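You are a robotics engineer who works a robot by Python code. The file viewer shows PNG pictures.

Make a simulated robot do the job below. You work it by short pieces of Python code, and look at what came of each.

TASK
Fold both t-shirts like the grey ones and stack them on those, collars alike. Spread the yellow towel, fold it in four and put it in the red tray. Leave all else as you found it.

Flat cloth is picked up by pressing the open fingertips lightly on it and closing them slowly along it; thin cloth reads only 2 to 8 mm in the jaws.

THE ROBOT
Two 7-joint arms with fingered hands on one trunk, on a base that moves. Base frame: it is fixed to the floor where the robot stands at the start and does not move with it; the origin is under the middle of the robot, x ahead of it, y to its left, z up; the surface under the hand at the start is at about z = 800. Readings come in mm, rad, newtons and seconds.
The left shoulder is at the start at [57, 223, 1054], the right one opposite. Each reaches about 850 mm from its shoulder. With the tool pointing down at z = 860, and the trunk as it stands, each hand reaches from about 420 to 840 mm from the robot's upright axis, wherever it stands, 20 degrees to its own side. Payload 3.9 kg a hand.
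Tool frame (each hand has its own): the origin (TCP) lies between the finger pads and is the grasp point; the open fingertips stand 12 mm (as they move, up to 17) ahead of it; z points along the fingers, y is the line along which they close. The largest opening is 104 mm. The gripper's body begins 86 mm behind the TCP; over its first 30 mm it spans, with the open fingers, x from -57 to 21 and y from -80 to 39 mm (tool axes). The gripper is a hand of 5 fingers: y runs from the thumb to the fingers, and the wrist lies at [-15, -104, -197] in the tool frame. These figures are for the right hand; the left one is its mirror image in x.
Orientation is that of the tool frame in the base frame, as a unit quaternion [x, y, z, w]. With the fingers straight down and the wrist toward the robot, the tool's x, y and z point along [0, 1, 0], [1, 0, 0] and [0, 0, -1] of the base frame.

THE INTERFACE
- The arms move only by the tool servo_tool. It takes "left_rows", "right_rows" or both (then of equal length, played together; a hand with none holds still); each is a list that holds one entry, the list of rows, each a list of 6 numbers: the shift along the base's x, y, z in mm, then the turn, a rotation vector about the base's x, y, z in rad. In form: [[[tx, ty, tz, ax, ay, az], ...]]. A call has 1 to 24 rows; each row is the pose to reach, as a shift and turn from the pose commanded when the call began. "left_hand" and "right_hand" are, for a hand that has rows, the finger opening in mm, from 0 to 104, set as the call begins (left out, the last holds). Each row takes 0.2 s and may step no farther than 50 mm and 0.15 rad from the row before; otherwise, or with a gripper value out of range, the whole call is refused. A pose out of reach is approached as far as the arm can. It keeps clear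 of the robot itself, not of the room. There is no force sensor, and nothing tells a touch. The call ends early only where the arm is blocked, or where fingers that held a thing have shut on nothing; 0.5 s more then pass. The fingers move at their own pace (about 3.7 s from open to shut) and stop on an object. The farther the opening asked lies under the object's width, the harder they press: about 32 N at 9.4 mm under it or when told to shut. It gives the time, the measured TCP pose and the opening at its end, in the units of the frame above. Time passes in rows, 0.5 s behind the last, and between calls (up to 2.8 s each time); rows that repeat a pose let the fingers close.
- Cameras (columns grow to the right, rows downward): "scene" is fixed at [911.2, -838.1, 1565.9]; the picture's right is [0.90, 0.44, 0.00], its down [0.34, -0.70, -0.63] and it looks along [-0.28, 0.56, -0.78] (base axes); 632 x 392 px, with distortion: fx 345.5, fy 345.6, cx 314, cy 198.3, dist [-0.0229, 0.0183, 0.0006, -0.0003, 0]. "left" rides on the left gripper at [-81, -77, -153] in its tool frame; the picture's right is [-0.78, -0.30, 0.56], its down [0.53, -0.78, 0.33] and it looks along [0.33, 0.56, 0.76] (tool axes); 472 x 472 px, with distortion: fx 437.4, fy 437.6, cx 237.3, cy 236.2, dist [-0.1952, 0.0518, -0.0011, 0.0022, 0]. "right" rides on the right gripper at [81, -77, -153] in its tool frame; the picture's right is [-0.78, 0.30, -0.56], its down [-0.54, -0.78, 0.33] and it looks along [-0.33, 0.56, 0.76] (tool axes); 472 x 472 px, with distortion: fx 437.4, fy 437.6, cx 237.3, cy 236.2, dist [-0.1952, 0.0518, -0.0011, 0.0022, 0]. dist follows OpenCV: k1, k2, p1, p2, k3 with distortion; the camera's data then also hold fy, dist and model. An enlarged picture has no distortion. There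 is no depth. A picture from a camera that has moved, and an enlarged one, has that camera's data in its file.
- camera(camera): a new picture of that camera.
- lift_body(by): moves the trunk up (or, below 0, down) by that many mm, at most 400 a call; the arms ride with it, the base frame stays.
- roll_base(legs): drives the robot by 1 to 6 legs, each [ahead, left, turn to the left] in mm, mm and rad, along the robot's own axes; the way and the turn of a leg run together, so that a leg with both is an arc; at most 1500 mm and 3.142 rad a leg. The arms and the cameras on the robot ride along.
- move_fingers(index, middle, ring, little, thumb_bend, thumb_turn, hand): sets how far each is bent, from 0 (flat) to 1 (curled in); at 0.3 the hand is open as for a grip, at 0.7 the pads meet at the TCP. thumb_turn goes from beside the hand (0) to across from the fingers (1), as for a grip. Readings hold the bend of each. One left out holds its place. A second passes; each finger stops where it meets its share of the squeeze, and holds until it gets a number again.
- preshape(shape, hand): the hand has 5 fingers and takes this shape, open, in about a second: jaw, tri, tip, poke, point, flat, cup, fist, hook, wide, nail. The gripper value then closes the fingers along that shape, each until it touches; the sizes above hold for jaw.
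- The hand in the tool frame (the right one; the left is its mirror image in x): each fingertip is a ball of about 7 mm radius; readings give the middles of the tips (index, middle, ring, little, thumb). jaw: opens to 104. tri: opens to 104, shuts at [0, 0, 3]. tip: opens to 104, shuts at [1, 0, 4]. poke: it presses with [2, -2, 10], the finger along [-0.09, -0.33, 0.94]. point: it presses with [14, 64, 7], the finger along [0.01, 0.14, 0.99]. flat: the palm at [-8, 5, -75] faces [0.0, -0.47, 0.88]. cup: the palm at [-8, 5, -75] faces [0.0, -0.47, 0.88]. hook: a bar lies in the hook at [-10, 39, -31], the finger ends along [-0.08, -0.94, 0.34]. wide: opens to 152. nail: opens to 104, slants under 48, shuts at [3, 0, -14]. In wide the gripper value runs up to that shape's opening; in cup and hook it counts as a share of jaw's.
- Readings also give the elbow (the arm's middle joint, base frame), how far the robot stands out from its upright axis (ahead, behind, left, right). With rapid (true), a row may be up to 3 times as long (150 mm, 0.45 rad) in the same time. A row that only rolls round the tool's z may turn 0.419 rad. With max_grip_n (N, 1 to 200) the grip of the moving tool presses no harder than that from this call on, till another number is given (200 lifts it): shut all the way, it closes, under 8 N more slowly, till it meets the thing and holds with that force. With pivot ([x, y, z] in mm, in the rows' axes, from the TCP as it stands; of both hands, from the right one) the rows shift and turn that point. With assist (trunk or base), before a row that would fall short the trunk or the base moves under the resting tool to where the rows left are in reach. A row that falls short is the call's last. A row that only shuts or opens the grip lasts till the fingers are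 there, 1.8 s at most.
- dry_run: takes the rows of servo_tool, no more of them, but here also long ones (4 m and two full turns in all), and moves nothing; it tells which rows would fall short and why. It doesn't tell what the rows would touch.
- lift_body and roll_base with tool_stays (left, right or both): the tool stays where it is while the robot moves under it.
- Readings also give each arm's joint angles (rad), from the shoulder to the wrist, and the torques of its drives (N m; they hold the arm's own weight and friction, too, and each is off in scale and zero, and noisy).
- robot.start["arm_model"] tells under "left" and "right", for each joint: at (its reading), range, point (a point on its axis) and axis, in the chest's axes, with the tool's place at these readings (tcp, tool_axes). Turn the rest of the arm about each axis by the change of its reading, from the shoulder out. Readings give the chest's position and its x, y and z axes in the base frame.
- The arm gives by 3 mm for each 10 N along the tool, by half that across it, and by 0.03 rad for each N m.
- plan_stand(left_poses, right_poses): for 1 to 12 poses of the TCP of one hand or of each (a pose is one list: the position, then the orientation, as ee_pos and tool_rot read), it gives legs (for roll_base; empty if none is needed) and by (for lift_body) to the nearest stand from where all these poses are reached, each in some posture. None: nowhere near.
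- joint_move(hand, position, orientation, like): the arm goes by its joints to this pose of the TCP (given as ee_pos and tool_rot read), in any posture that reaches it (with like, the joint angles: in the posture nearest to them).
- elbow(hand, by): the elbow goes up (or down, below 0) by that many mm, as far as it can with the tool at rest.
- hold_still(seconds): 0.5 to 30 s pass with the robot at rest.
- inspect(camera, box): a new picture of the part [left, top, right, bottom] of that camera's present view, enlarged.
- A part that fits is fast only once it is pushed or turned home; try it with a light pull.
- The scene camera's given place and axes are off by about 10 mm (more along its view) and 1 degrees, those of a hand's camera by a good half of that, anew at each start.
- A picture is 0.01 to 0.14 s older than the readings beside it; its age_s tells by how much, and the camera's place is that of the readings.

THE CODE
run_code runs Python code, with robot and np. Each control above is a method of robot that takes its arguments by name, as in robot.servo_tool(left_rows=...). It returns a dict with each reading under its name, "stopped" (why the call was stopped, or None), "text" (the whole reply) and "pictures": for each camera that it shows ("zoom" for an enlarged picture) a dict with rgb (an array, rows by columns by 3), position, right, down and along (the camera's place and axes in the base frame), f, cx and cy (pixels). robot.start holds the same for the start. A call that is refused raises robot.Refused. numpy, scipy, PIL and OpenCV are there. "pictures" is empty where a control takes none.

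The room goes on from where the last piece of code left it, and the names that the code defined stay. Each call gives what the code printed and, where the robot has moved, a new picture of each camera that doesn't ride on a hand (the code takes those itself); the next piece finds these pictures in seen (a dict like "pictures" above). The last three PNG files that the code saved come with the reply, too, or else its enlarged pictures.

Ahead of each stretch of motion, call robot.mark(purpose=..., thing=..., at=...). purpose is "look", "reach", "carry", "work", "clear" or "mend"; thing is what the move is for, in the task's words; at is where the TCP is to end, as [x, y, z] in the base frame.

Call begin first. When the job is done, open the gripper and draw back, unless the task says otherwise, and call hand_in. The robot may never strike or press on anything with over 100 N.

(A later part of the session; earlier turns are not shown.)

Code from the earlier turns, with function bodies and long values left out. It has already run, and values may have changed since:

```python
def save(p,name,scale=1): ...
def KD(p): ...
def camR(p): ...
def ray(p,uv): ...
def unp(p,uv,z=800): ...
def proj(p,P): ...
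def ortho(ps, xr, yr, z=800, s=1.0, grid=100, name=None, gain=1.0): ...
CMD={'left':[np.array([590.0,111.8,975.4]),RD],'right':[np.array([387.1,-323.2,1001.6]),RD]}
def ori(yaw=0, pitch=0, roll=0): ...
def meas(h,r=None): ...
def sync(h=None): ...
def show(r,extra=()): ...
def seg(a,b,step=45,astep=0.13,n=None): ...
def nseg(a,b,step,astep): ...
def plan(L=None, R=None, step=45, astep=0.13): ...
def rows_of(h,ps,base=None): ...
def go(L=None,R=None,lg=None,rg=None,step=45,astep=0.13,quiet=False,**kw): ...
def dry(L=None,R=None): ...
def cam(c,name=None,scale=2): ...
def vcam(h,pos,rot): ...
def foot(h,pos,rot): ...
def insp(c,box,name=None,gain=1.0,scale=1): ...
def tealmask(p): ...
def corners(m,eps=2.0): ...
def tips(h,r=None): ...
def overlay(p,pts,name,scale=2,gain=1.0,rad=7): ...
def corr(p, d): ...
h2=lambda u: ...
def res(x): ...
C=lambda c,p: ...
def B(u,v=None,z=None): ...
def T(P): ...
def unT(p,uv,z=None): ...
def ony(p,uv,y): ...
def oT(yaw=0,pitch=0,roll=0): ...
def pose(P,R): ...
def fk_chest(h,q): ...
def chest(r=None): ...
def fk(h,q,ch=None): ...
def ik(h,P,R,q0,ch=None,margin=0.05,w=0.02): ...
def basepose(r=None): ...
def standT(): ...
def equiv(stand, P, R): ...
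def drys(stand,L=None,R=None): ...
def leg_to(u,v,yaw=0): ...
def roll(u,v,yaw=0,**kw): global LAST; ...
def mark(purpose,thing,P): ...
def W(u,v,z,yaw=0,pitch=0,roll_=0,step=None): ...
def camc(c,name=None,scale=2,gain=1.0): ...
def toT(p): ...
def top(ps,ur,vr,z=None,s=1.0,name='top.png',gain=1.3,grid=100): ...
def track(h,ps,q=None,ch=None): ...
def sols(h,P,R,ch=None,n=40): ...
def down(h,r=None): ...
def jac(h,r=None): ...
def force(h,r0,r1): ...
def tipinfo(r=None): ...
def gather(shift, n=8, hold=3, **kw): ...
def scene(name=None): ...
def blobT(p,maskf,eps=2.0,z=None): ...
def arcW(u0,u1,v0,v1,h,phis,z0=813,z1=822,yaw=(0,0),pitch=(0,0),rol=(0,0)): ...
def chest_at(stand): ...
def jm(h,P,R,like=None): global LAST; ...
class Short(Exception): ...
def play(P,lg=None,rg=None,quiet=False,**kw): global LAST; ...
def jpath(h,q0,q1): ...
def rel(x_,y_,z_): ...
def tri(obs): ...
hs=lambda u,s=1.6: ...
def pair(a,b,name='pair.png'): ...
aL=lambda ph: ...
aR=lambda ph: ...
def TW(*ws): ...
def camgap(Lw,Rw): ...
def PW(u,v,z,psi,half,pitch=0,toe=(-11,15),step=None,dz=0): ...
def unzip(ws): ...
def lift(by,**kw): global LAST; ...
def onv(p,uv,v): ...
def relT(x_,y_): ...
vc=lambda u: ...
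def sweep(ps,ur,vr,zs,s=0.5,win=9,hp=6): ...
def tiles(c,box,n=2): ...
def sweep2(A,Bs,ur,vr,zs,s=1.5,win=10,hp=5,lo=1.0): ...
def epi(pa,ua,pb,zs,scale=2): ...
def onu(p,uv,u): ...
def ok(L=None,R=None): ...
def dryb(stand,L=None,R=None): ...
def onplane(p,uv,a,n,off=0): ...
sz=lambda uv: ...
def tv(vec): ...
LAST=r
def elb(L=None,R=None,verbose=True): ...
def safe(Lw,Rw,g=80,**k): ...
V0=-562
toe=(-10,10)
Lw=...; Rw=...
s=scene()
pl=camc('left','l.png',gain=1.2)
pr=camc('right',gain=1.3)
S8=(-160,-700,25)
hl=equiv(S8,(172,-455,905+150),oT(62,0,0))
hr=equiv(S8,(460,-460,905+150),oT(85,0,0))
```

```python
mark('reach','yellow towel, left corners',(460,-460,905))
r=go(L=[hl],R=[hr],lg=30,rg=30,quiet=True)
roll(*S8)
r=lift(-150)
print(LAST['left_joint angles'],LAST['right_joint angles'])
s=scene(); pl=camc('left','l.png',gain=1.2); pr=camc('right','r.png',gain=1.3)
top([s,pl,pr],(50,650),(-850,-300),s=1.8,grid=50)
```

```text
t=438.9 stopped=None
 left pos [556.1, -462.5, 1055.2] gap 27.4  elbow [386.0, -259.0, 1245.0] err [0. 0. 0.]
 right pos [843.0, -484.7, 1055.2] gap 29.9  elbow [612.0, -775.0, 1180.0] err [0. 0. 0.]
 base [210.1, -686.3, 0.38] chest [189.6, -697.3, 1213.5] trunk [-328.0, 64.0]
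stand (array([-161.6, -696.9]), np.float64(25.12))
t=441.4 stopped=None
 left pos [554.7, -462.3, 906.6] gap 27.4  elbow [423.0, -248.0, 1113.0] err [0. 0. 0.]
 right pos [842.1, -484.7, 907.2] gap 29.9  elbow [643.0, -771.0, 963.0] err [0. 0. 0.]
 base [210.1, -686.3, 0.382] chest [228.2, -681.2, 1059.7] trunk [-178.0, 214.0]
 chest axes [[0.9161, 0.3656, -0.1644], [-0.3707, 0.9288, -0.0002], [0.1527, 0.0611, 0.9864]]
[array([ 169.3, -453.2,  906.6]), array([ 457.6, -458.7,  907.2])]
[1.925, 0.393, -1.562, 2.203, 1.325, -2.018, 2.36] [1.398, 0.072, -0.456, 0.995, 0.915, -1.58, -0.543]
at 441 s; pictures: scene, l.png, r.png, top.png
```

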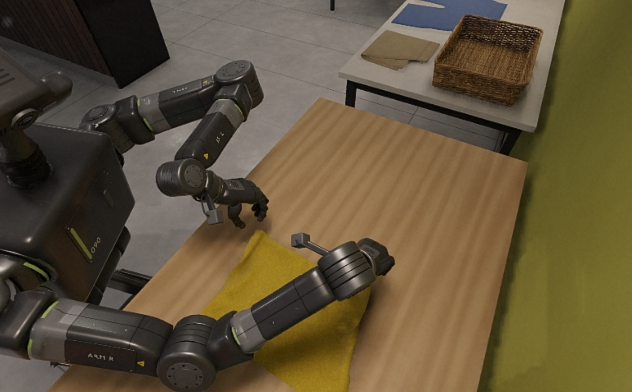

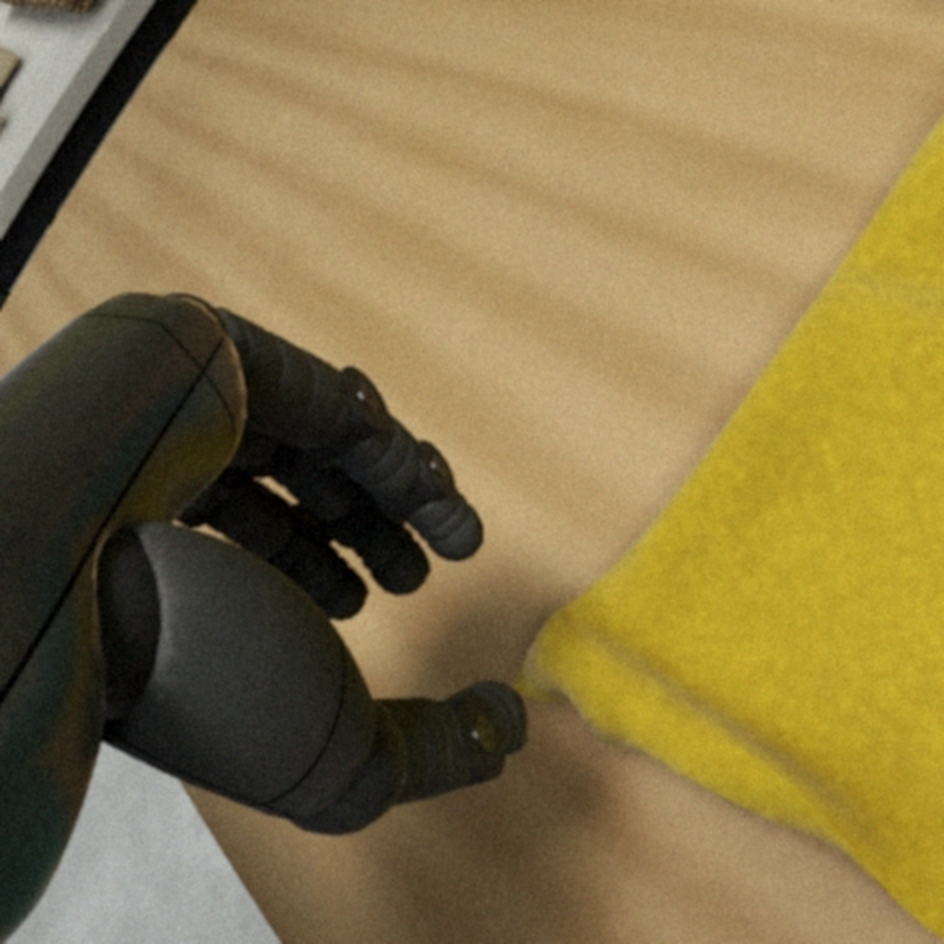

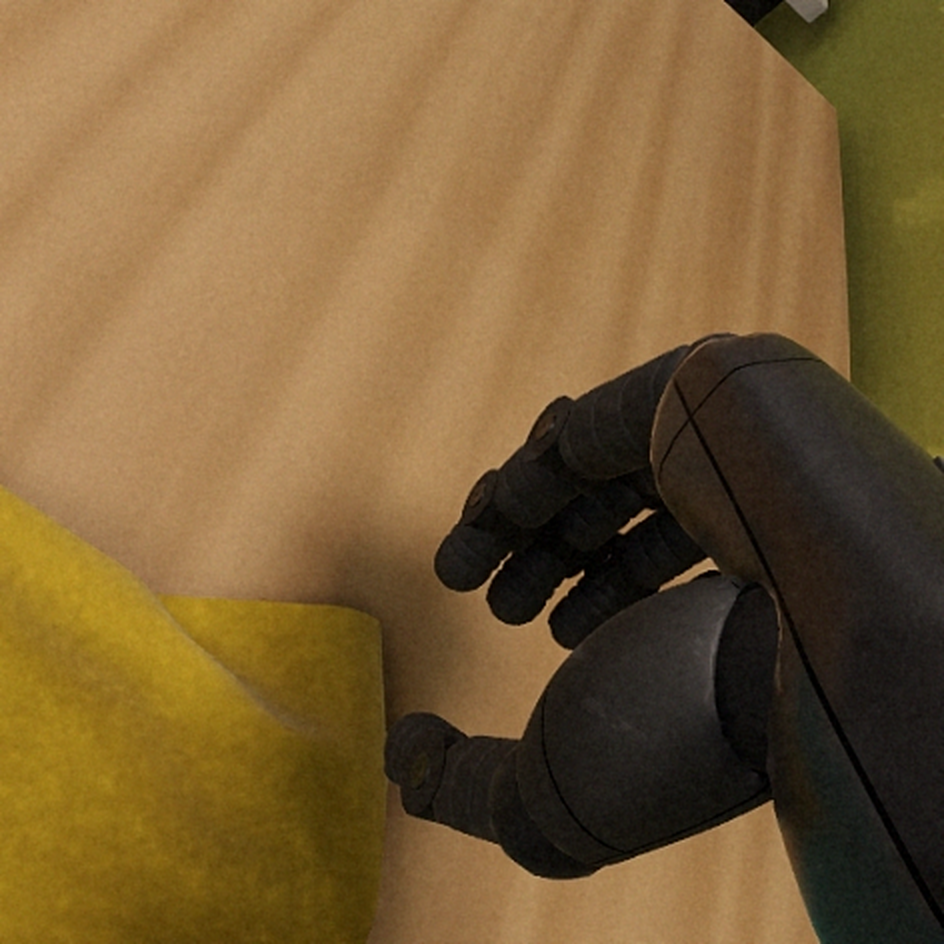

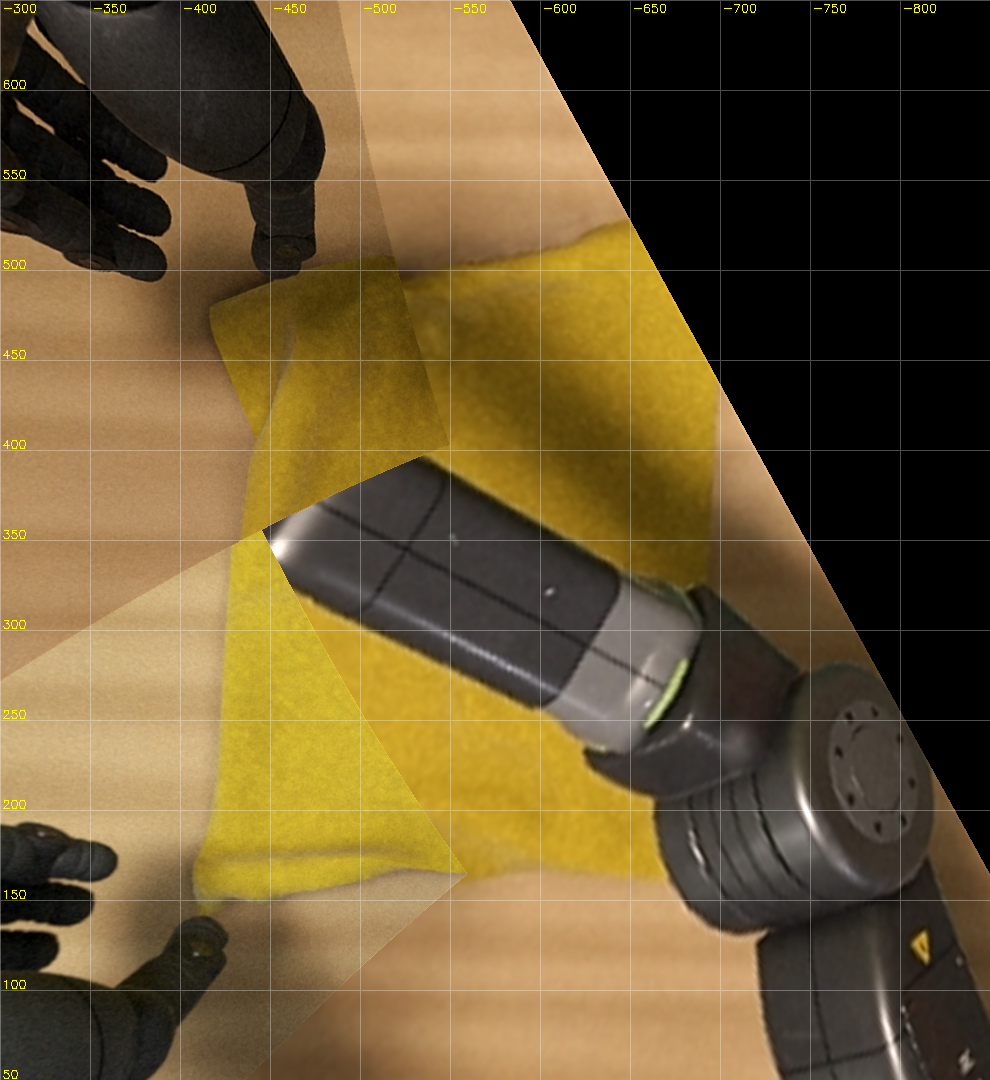

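```python
YL,YR=75,88
Lw=[W(164,-434,845,YL,step=25),W(164,-432,809,YL,step=10)]
Rw=[W(464,-438,845,YR,step=25),W(464,-437,809,YR,step=10)]
e=elb(Lw,Rw)
mark('reach','yellow towel, left corners',(464,-437,809))
if e['right'][0]<950:
    r=robot.elbow(hand='right',by=90); LAST=r; sync(); show(r); e=elb(Lw,Rw)
if safe(Lw,Rw):
    r=go(L=Lw,R=Rw,lg=27,rg=26,quiet=True); tipinfo()
    r=gather({'left':-6,'right':-6},n=5,hold=4,quiet=True); tipinfo()
    mark('work','yellow towel, pull the left edge straight',(475,-432,842))
    r=go(L=[W(162,-436,822,YL,step=7),W(160,-430,842,YL,step=12)],R=[W(465,-441,822,YR,step=7),W(472,-432,842,YR,step=12)],quiet=True); tipinfo()
s=scene(); pl=camc('left','l.png',gain=1.2); pr=camc('right','r.png',gain=1.3)
```

```text
{'left': (1075, 1075, array([ 1.82,  0.37, -1.82,  2.15,  1.21, -1.91,  2.62])), 'right': (935, 935, array([ 1.31,  0.02, -0.49,  0.81,  0.9 , -1.38, -0.73]))}
t=443.0 stopped=None
 left pos [555.7, -462.2, 905.1] gap 27.4  elbow [424.0, -248.0, 1112.0] err [0. 0. 0.]
 right pos [842.8, -484.4, 905.2] gap 29.9  elbow [672.0, -837.0, 1053.0] err [0. 0. 0.]
 base [210.1, -686.3, 0.382] chest [229.2, -681.1, 1058.7] trunk [-178.0, 214.0]
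{'left': (1075, 1075, array([ 1.82,  0.37, -1.82,  2.16,  1.21, -1.92,  2.63])), 'right': (1005, 1005, array([ 1.57,  0.22, -1.36,  0.82,  1.69, -1.04, -0.62]))}
left tcp [ 164.2 -433.   812.6] tips z [801.6 801.6 805.1 817.7 802.1] bend [0.59, 0.59, 0.6, 0.59, 0.6, 1.0] gap 25.9 tq [11.03, 0.87, 3.27, -0.93, 0.03, -0.1, -0.14]
right tcp [ 463.2 -437.6  812.8] tips z [802.4 801.6 805.5 818.  803.4] bend [0.6, 0.6, 0.6, 0.6, 0.59, 1.0] gap 27.4 tq [16.58, -1.78, 3.35, 0.21, 0.27, 0.09, -0.14]
left tcp [ 163.1 -438.2  811.7] tips z [800.7 801.3 804.3 816.5 802.4] bend [0.7, 0.72, 0.72, 0.72, 0.67, 1.0] gap 0.0 tq [12.26, 0.3, 3.84, -0.5, -0.01, -0.23, -0.06]
right tcp [ 463.4 -443.2  812.5] tips z [800.4 804.4 806.1 817.2 804.5] bend [0.69, 0.73, 0.72, 0.72, 0.69, 1.0] gap 0.0 tq [16.75, -0.96, 3.51, 0.5, 0.11, 0.17, -0.12]
left tcp [ 160.7 -429.5  842.1] tips z [831.  831.8 834.8 847.1 832.7] bend [0.7, 0.72, 0.72, 0.72, 0.67, 1.0] gap 0.0 tq [13.96, 0.44, 5.33, -0.79, 0.0, -0.68, 0.01]
right tcp [ 471.1 -431.7  841.7] tips z [829.6 832.9 835.2 846.2 833.9] bend [0.69, 0.72, 0.72, 0.72, 0.69, 1.0] gap 0.0 tq [20.79, -0.29, 4.61, 0.82, 0.23, 0.69, -0.06]
at 449 s; pictures: scene, l.png, r.png
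```

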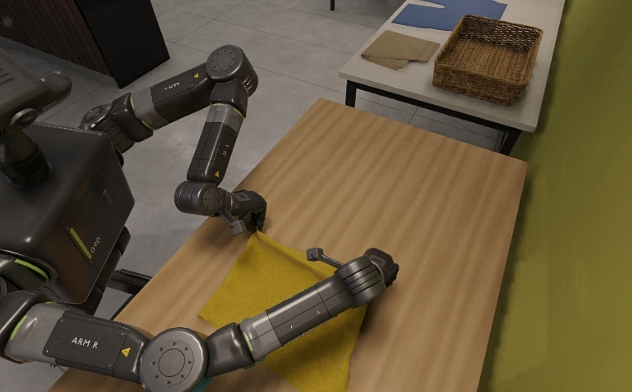

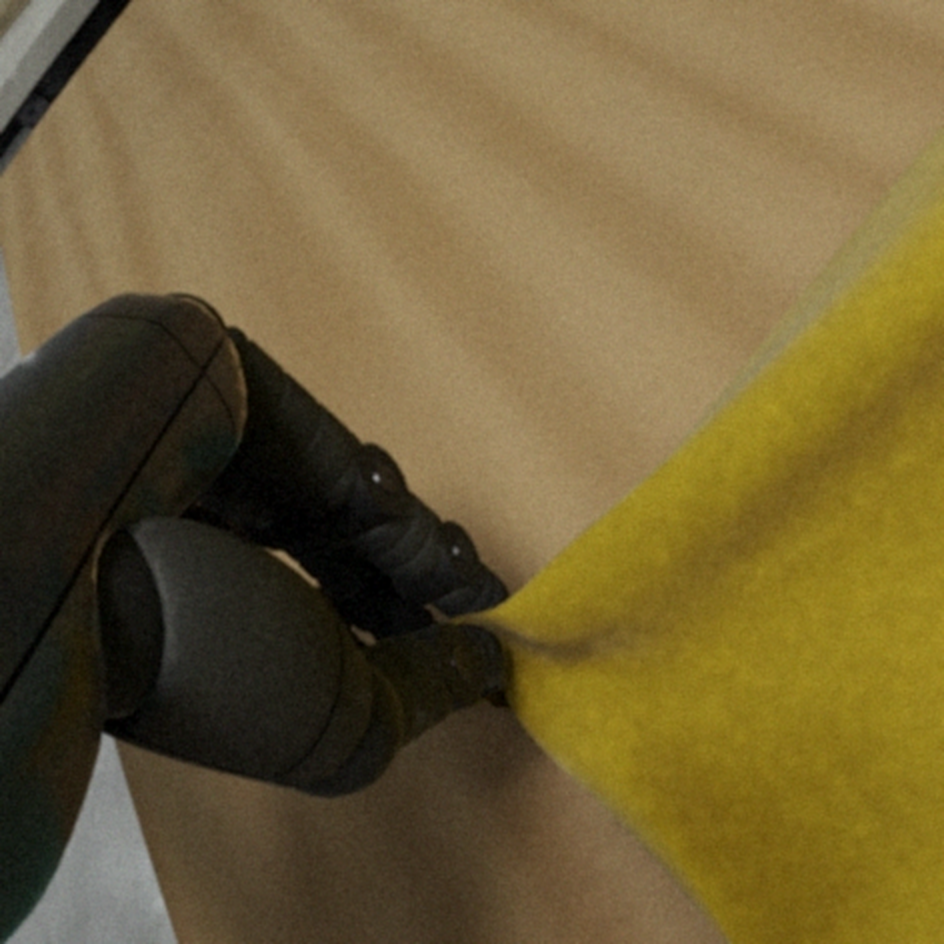

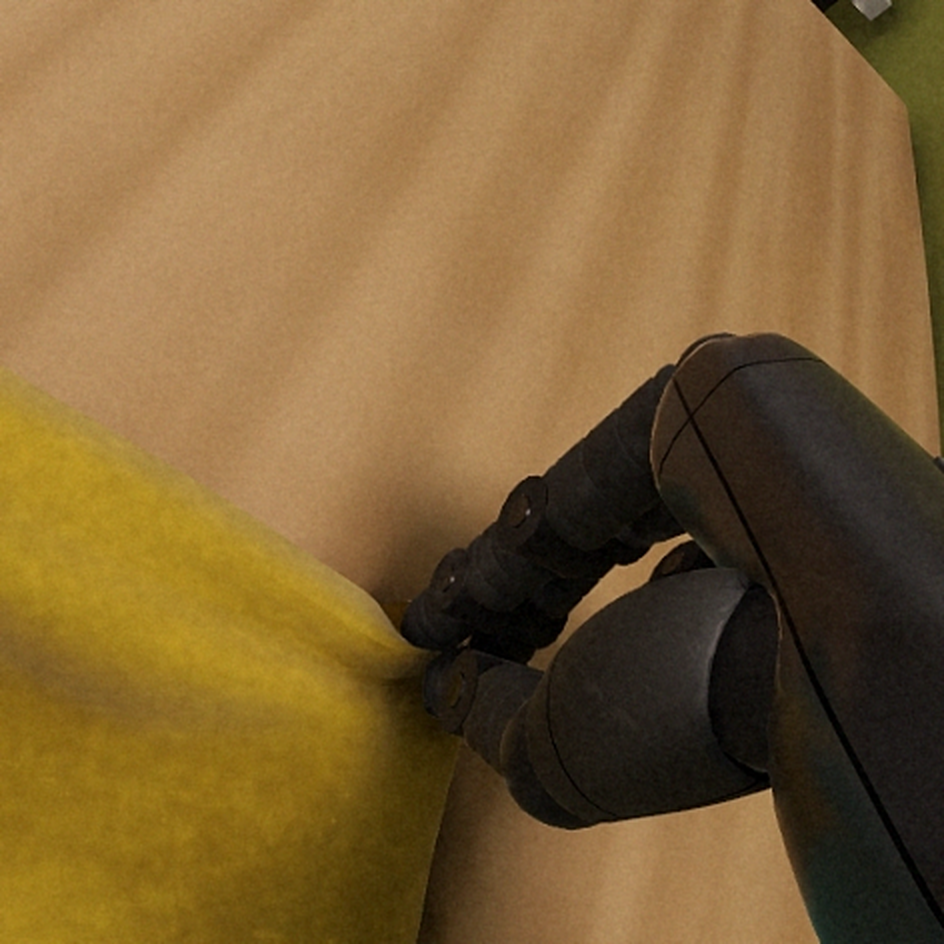

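```python
z=insp('scene',(240,215,400,335),'z.png',1.3,scale=2.4)
z1=insp('right',(110,240,270,400),'z1.png',1.5,scale=2)
top([s],(50,650),(-850,-300),s=1.8,grid=50)
```

```text
at 449 s; pictures: z.png, z1.png, top.png
```

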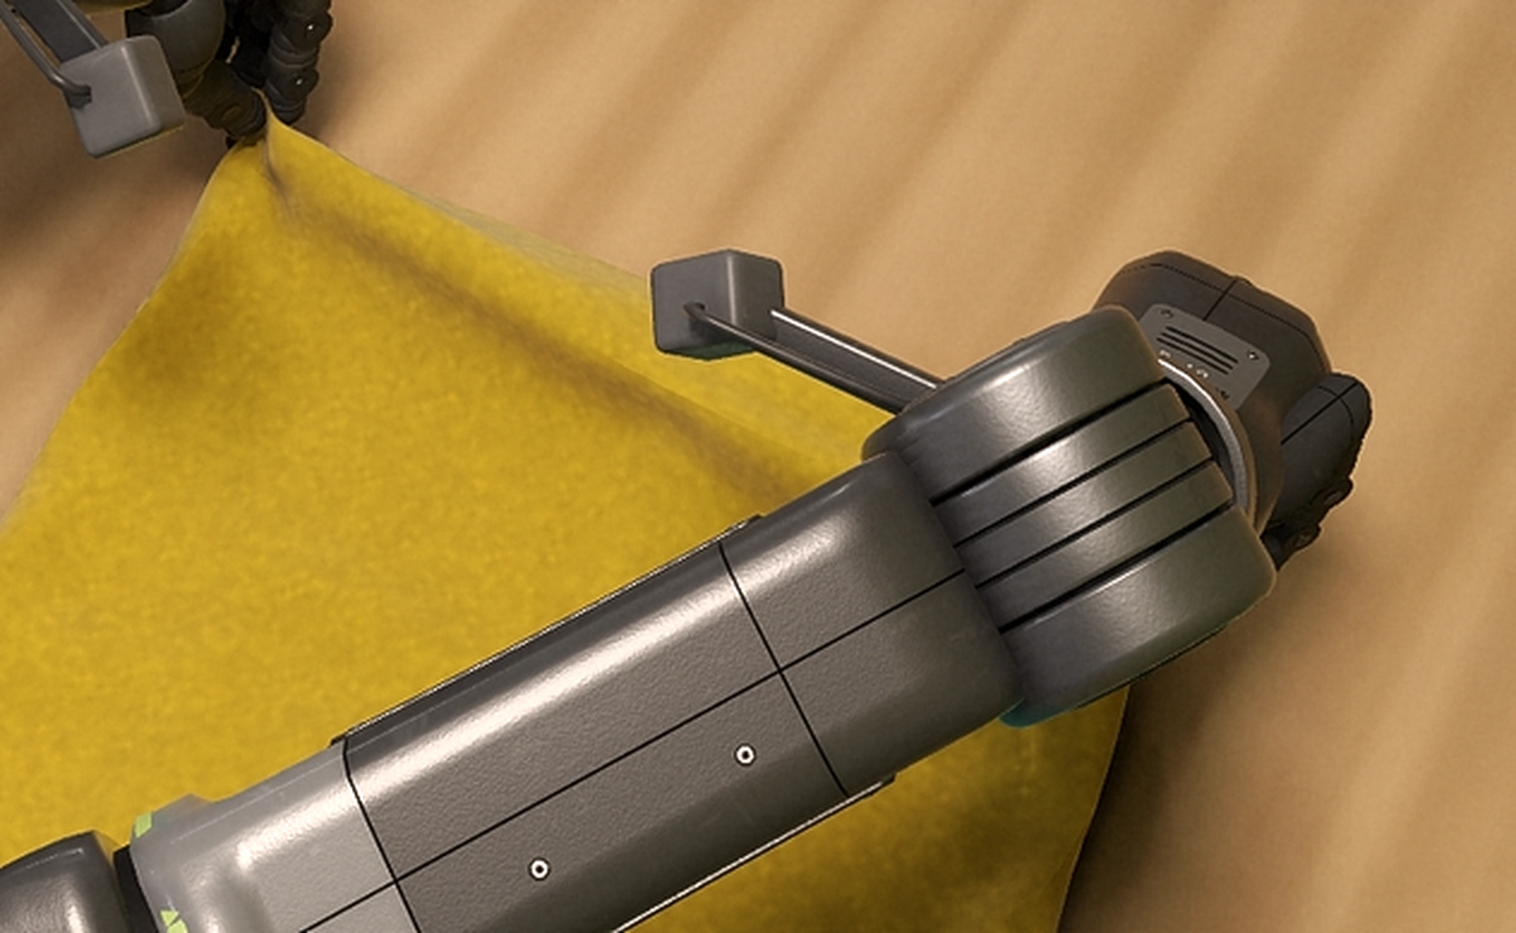

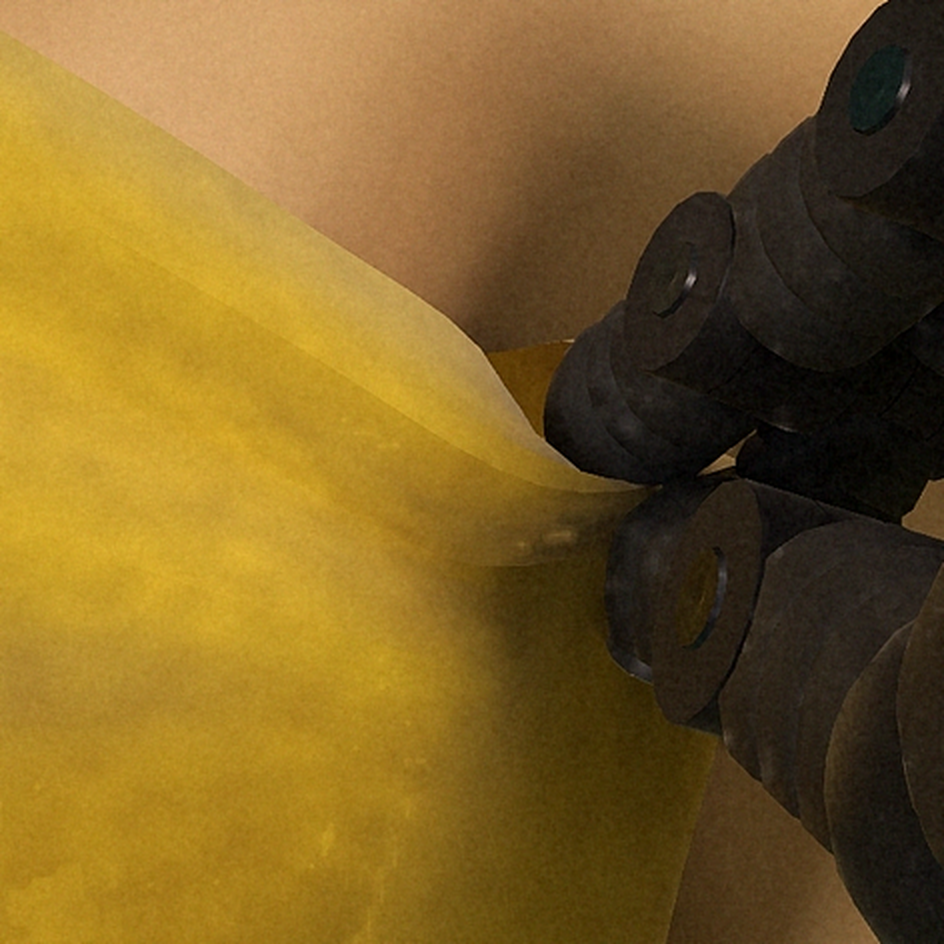

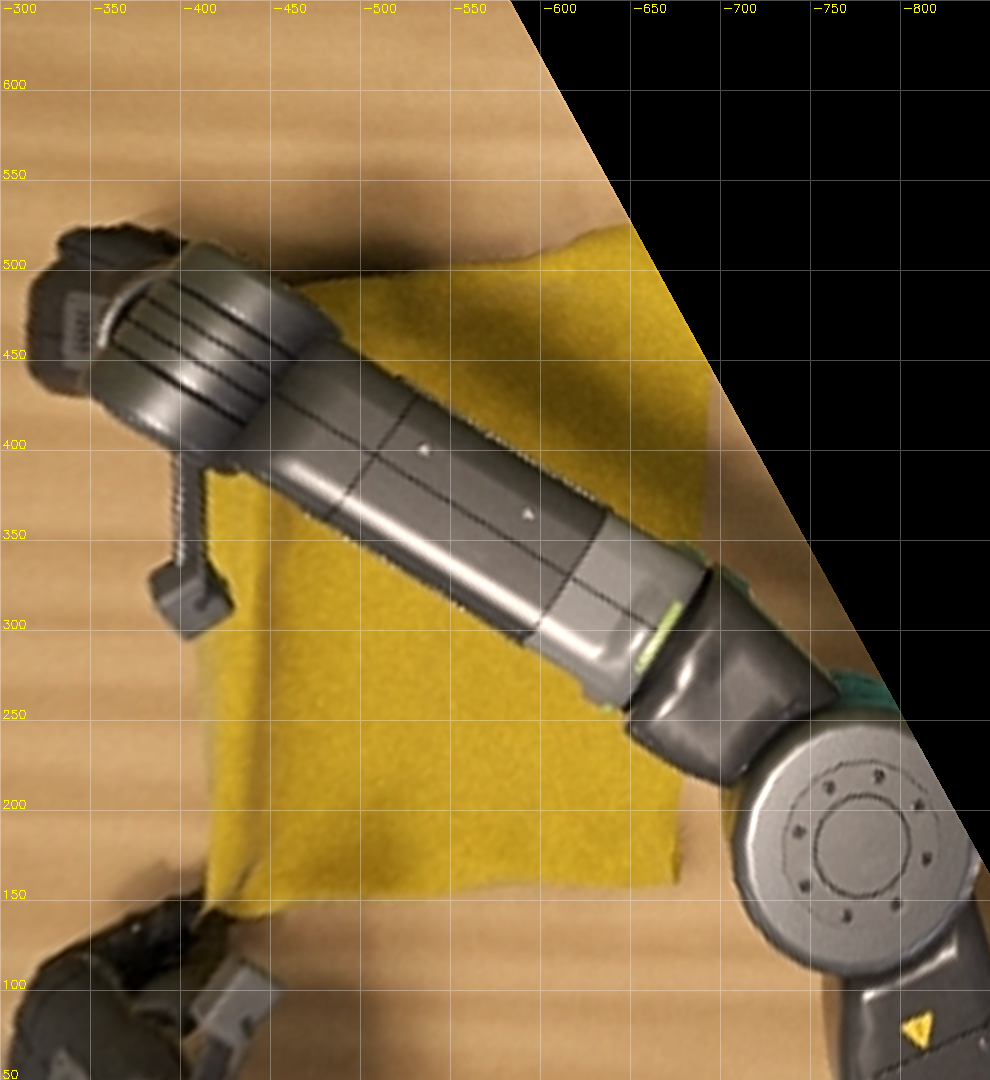

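```python
Lw=[W(161,-440,865,YL,step=12),W(161,-450,885,YL,step=12)]
Rw=[W(482,-444,865,YR,step=12),W(490,-456,885,YR,step=12)]
if safe(Lw,Rw):
    mark('work','yellow towel, pull the left edge straight',(490,-456,885))
    r=go(L=Lw,R=Rw); tipinfo()
s=scene(); pl=camc('left','l.png',gain=1.2); pr=camc('right','r.png',gain=1.3)
z=insp('scene',(190,200,400,392),'z.png',1.3,scale=2)
```

```text
t=450.6 stopped=None
 left pos [548.8, -459.4, 885.8] gap 0.0  elbow [418.0, -284.0, 1195.0] err [ 2.2 -0.8  0.8]
 right pos [871.0, -482.8, 885.0] gap 0.0  elbow [667.0, -807.0, 1044.0] err [-3.6  1.1  0. ]
 base [210.1, -686.3, 0.382] chest [229.2, -681.2, 1058.9] trunk [-178.0, 214.0]
left tcp [ 163.3 -450.6  885.8] tips z [874.7 875.4 878.4 890.6 876.4] bend [0.7, 0.72, 0.72, 0.72, 0.68, 1.0] gap 0.0 tq [11.94, 0.75, 4.25, -0.14, 1.34, -1.02, -0.38]
right tcp [ 486.3 -455.1  885. ] tips z [872.9 876.2 878.4 889.4 877.2] bend [0.69, 0.72, 0.72, 0.72, 0.69, 1.0] gap 0.0 tq [22.01, 2.19, 4.45, -1.54, -0.88, 1.52, -0.35]
at 451 s; pictures: scene, l.png, r.png, z.png
```

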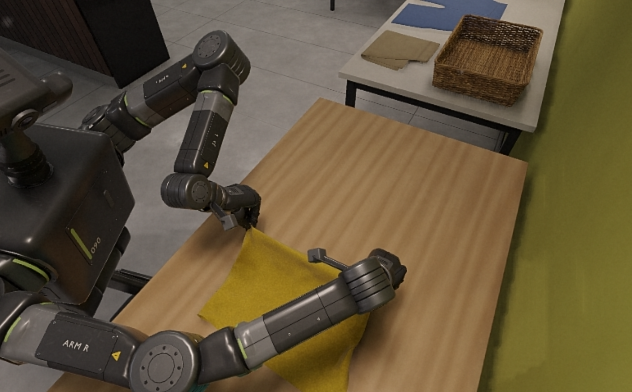

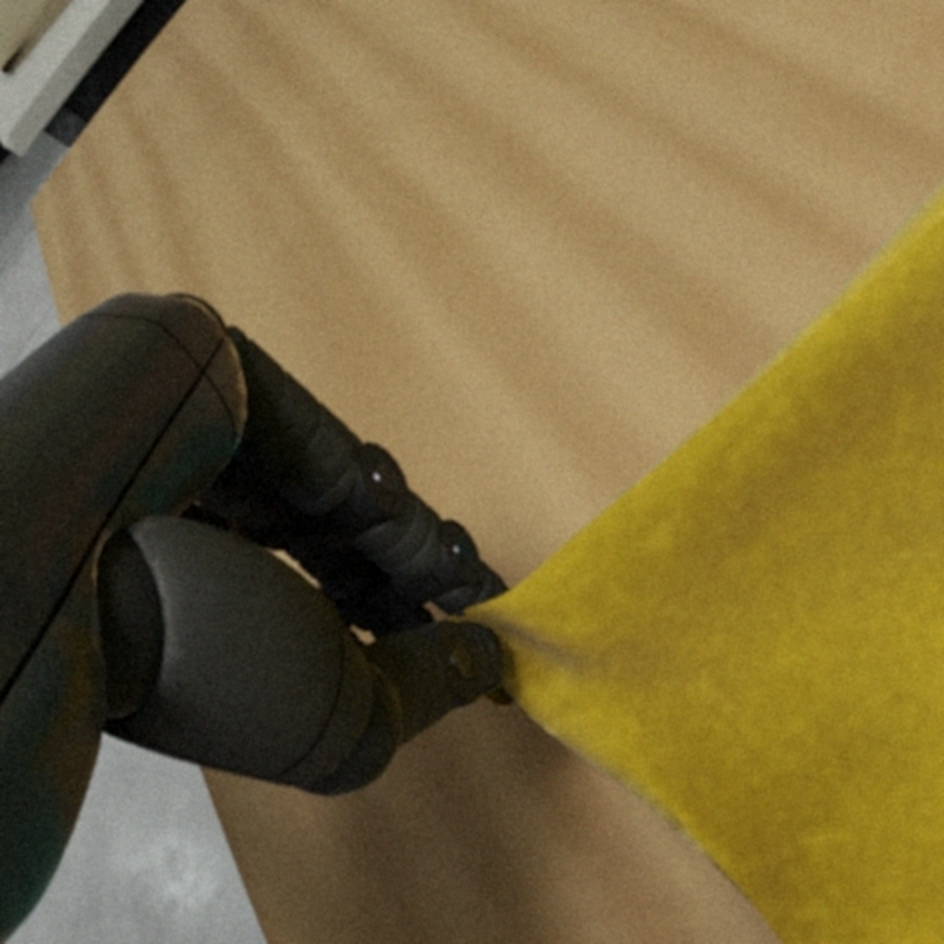

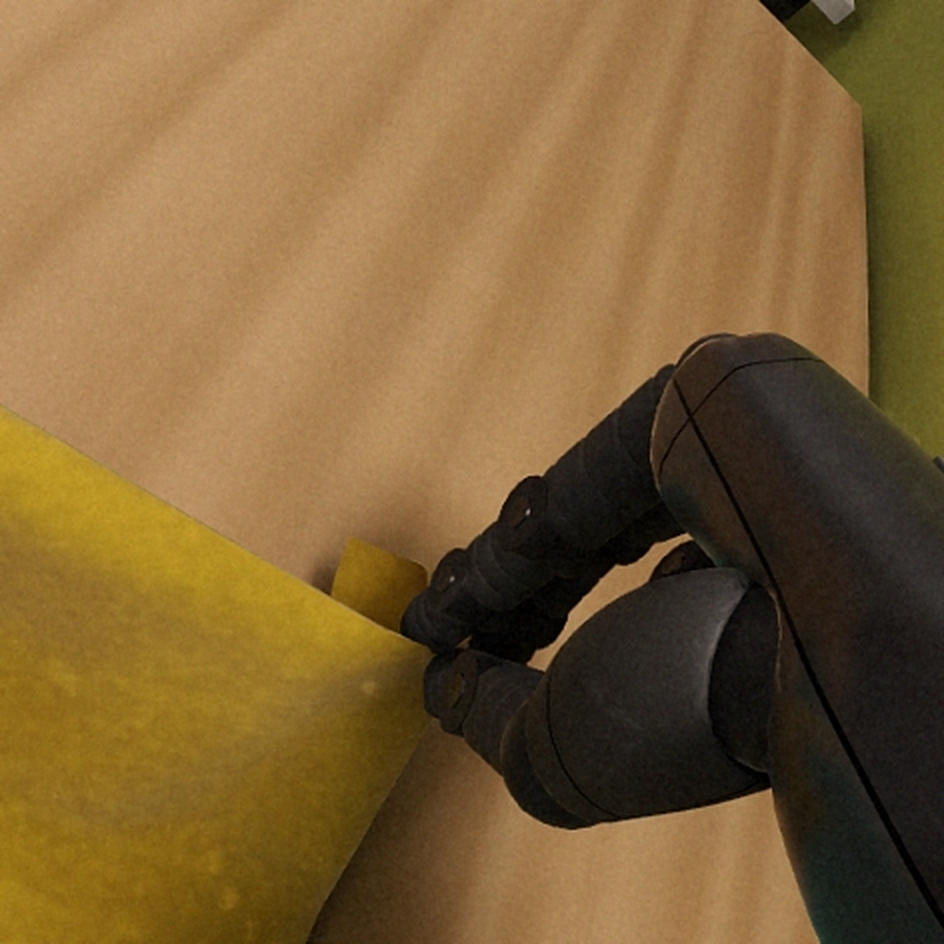

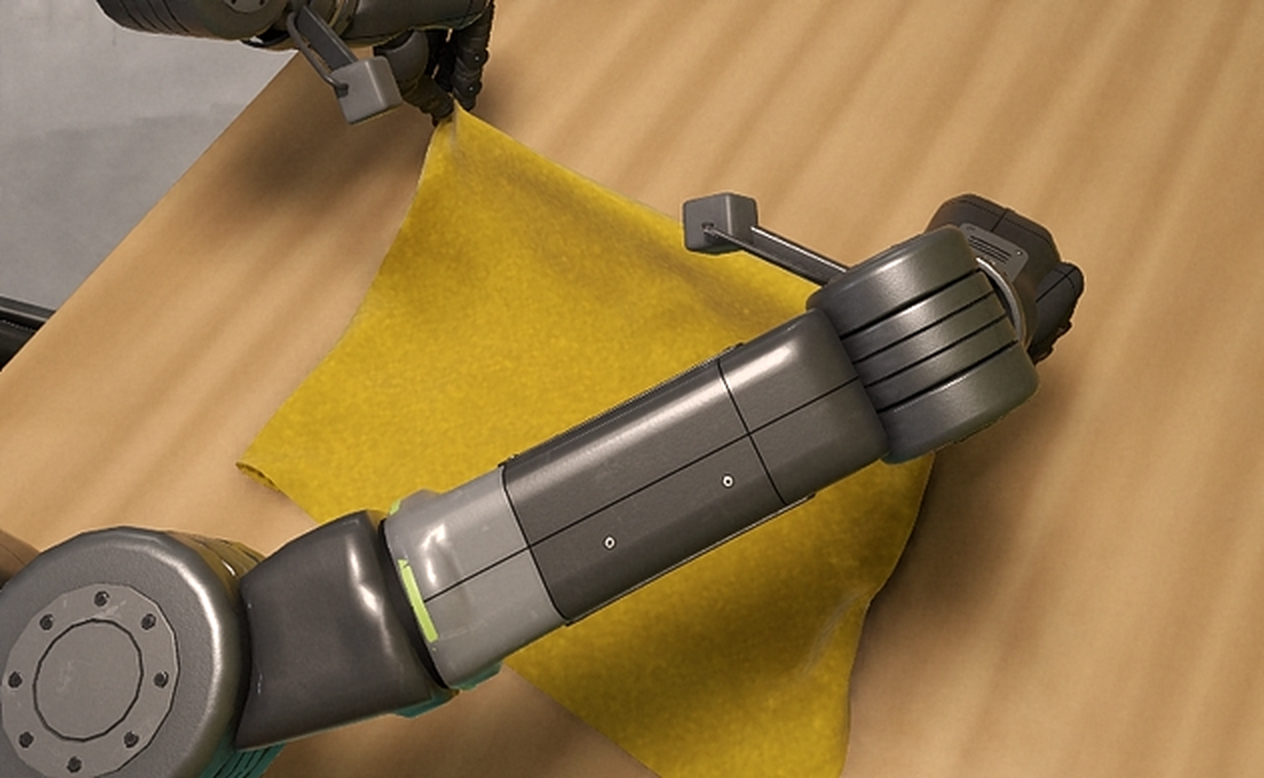

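```python
for z_ in (801,815,830): print(z_,unT(pr,h2((348,540)),z_).round(),unT(pr,h2((425,570)),z_).round())
z1=insp('right',(130,240,250,360),'z1.png',1.7,scale=2)
z2=insp('left',(200,270,340,410),'z2.png',1.4,scale=2)
z3=insp('scene',(185,285,245,345),'z3.png',1.3,scale=2)
```

```text
801 [[ 479. -403.  801.]] [[ 508. -398.  801.]]
815 [[ 474. -410.  815.]] [[ 502. -405.  815.]]
830 [[ 469. -418.  830.]] [[ 495. -413.  830.]]
at 451 s; pictures: z1.png, z2.png, z3.png
```

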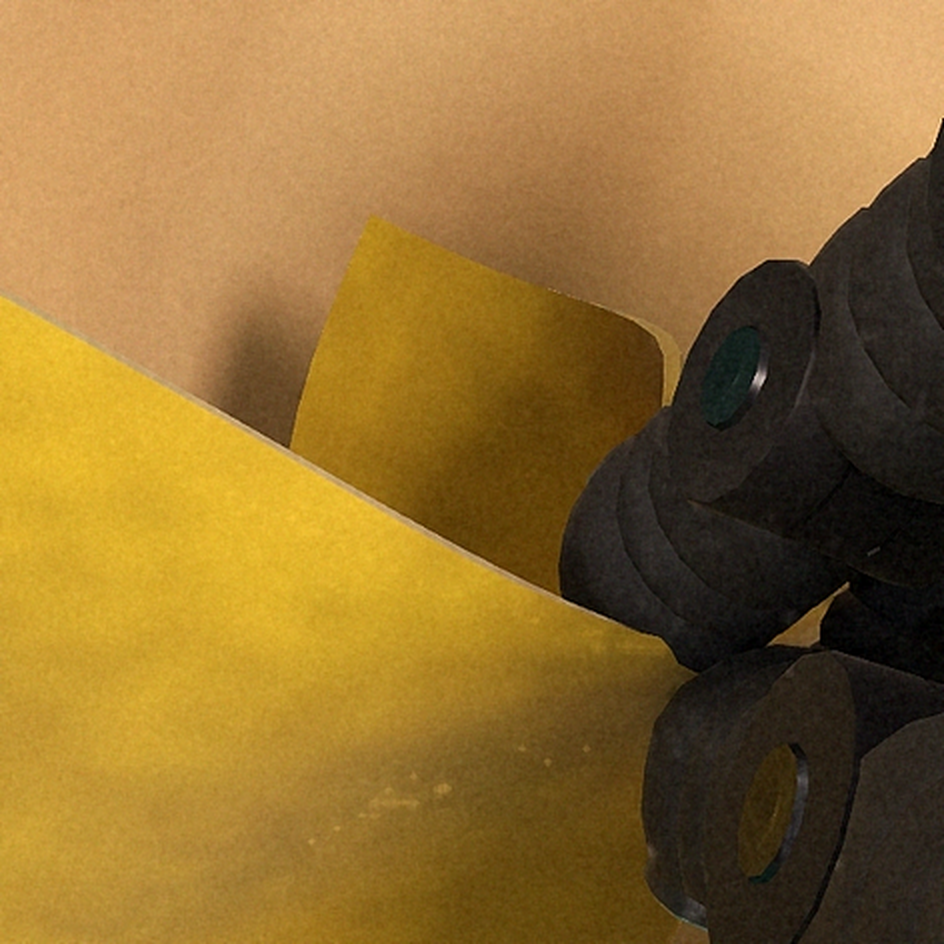

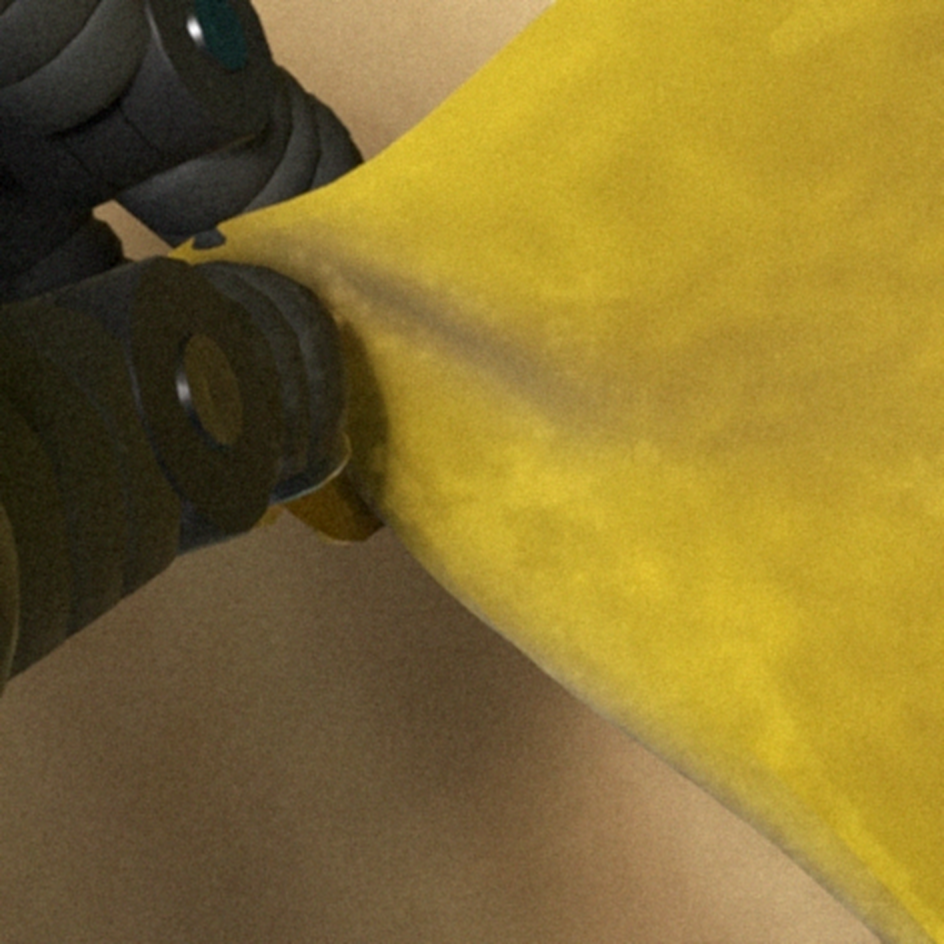

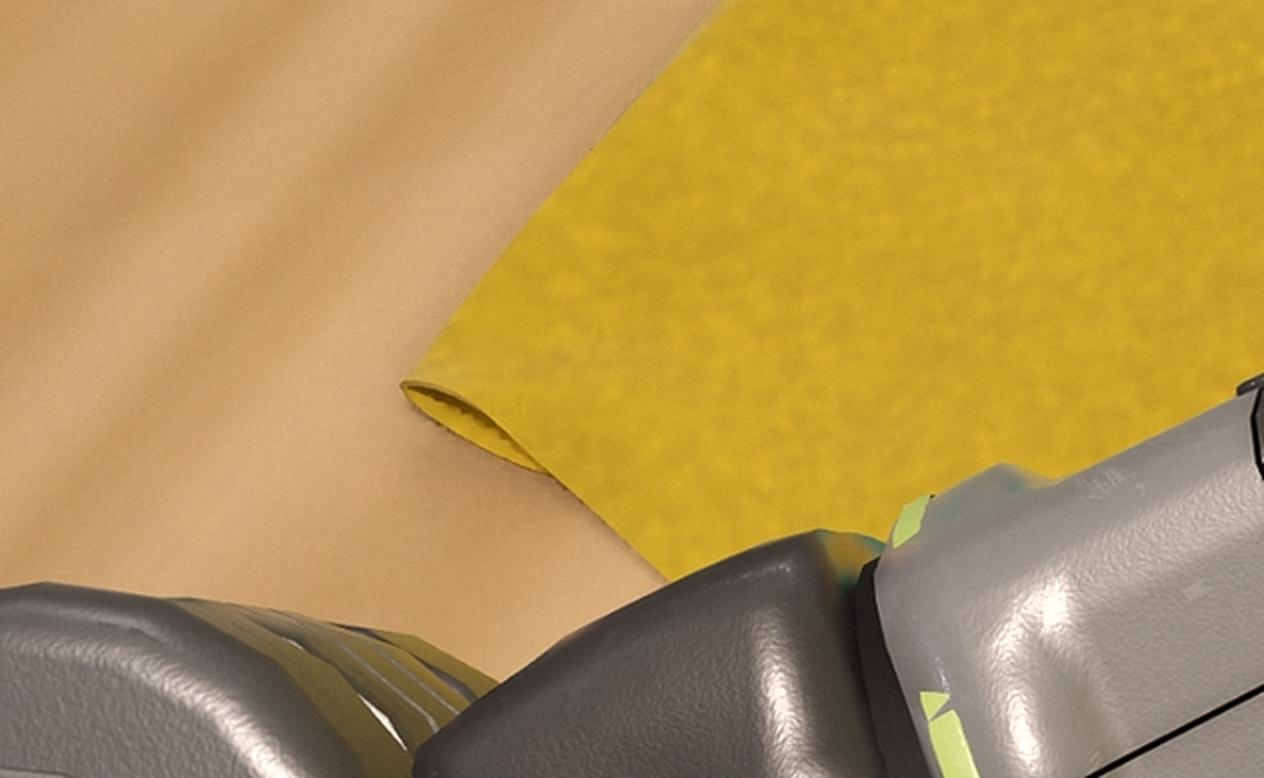

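```python
S9=(-190,-555,0)
Lw=[W(163,-452,855,YL,step=12),W(164,-458,826,YL,step=10)]
Rw=[W(485,-457,855,YR,step=12),W(483,-463,826,YR,step=10)]
hl=equiv(S9,(470,-425,915),oT(-6,0,0)); hr=equiv(S9,(500,-680,915),oT(6,0,0))
print(T(hl[0]),T(hr[0]))
L2=[W(164,-458,850,YL,step=12),W(175,-440,900,YL-10),hl]
R2=[W(483,-463,850,YR,step=12),W(485,-455,900,YR-10),hr]
print(safe(Lw+L2,Rw+R2)); e=elb(Lw+L2,Rw+R2)
```

```text
[ 380.   -297.93  915.  ] [ 515.86 -515.79  915.  ]
True
{'left': (1141, 1141, array([ 2.06,  0.51, -1.91,  1.4 ,  1.39, -1.  ,  0.9 ])), 'right': (1011, 1083, array([ 1.83,  0.45, -1.54,  1.22,  1.21, -1.17,  0.74]))}
at 451 s; pictures: scene
```

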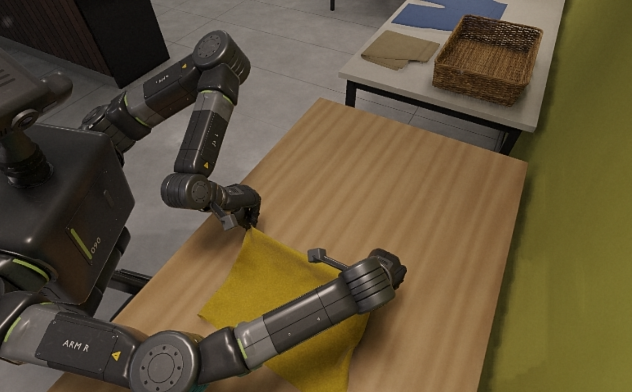

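```python
mark('mend','yellow towel, set the left side down',(483,-463,826))
r=go(L=Lw,R=Rw,quiet=True)
pr=camc('right','r0.png',gain=1.3)
mark('reach','yellow towel, far corners',(500,-680,915))
P=plan(L2,R2)
for h in P: P[h]=[tuple(CMD[h])]*4+list(P[h])
r=play(P,lg=30,rg=30,quiet=True)
roll(*S9)
s=scene(); pl=camc('left','l.png',gain=1.2); pr=camc('right',gain=1.3)
top([s,pl,pr],(50,650),(-850,-300),s=1.8,grid=50)
```

```text
t=459.4 stopped=None
 left pos [857.0, -452.1, 915.6] gap 31.3  elbow [547.0, -198.0, 1144.0] err [0. 0. 0.]
 right pos [872.8, -707.8, 914.3] gap 31.0  elbow [528.0, -914.0, 1088.0] err [0. 0. 0.]
 base [188.6, -543.5, -0.053] chest [210.6, -548.7, 1059.3] trunk [-177.0, 214.0]
stand (array([-191.4, -555.6]), np.float64(0.32))
at 459 s; pictures: scene, r0.png, l.png, top.png
```

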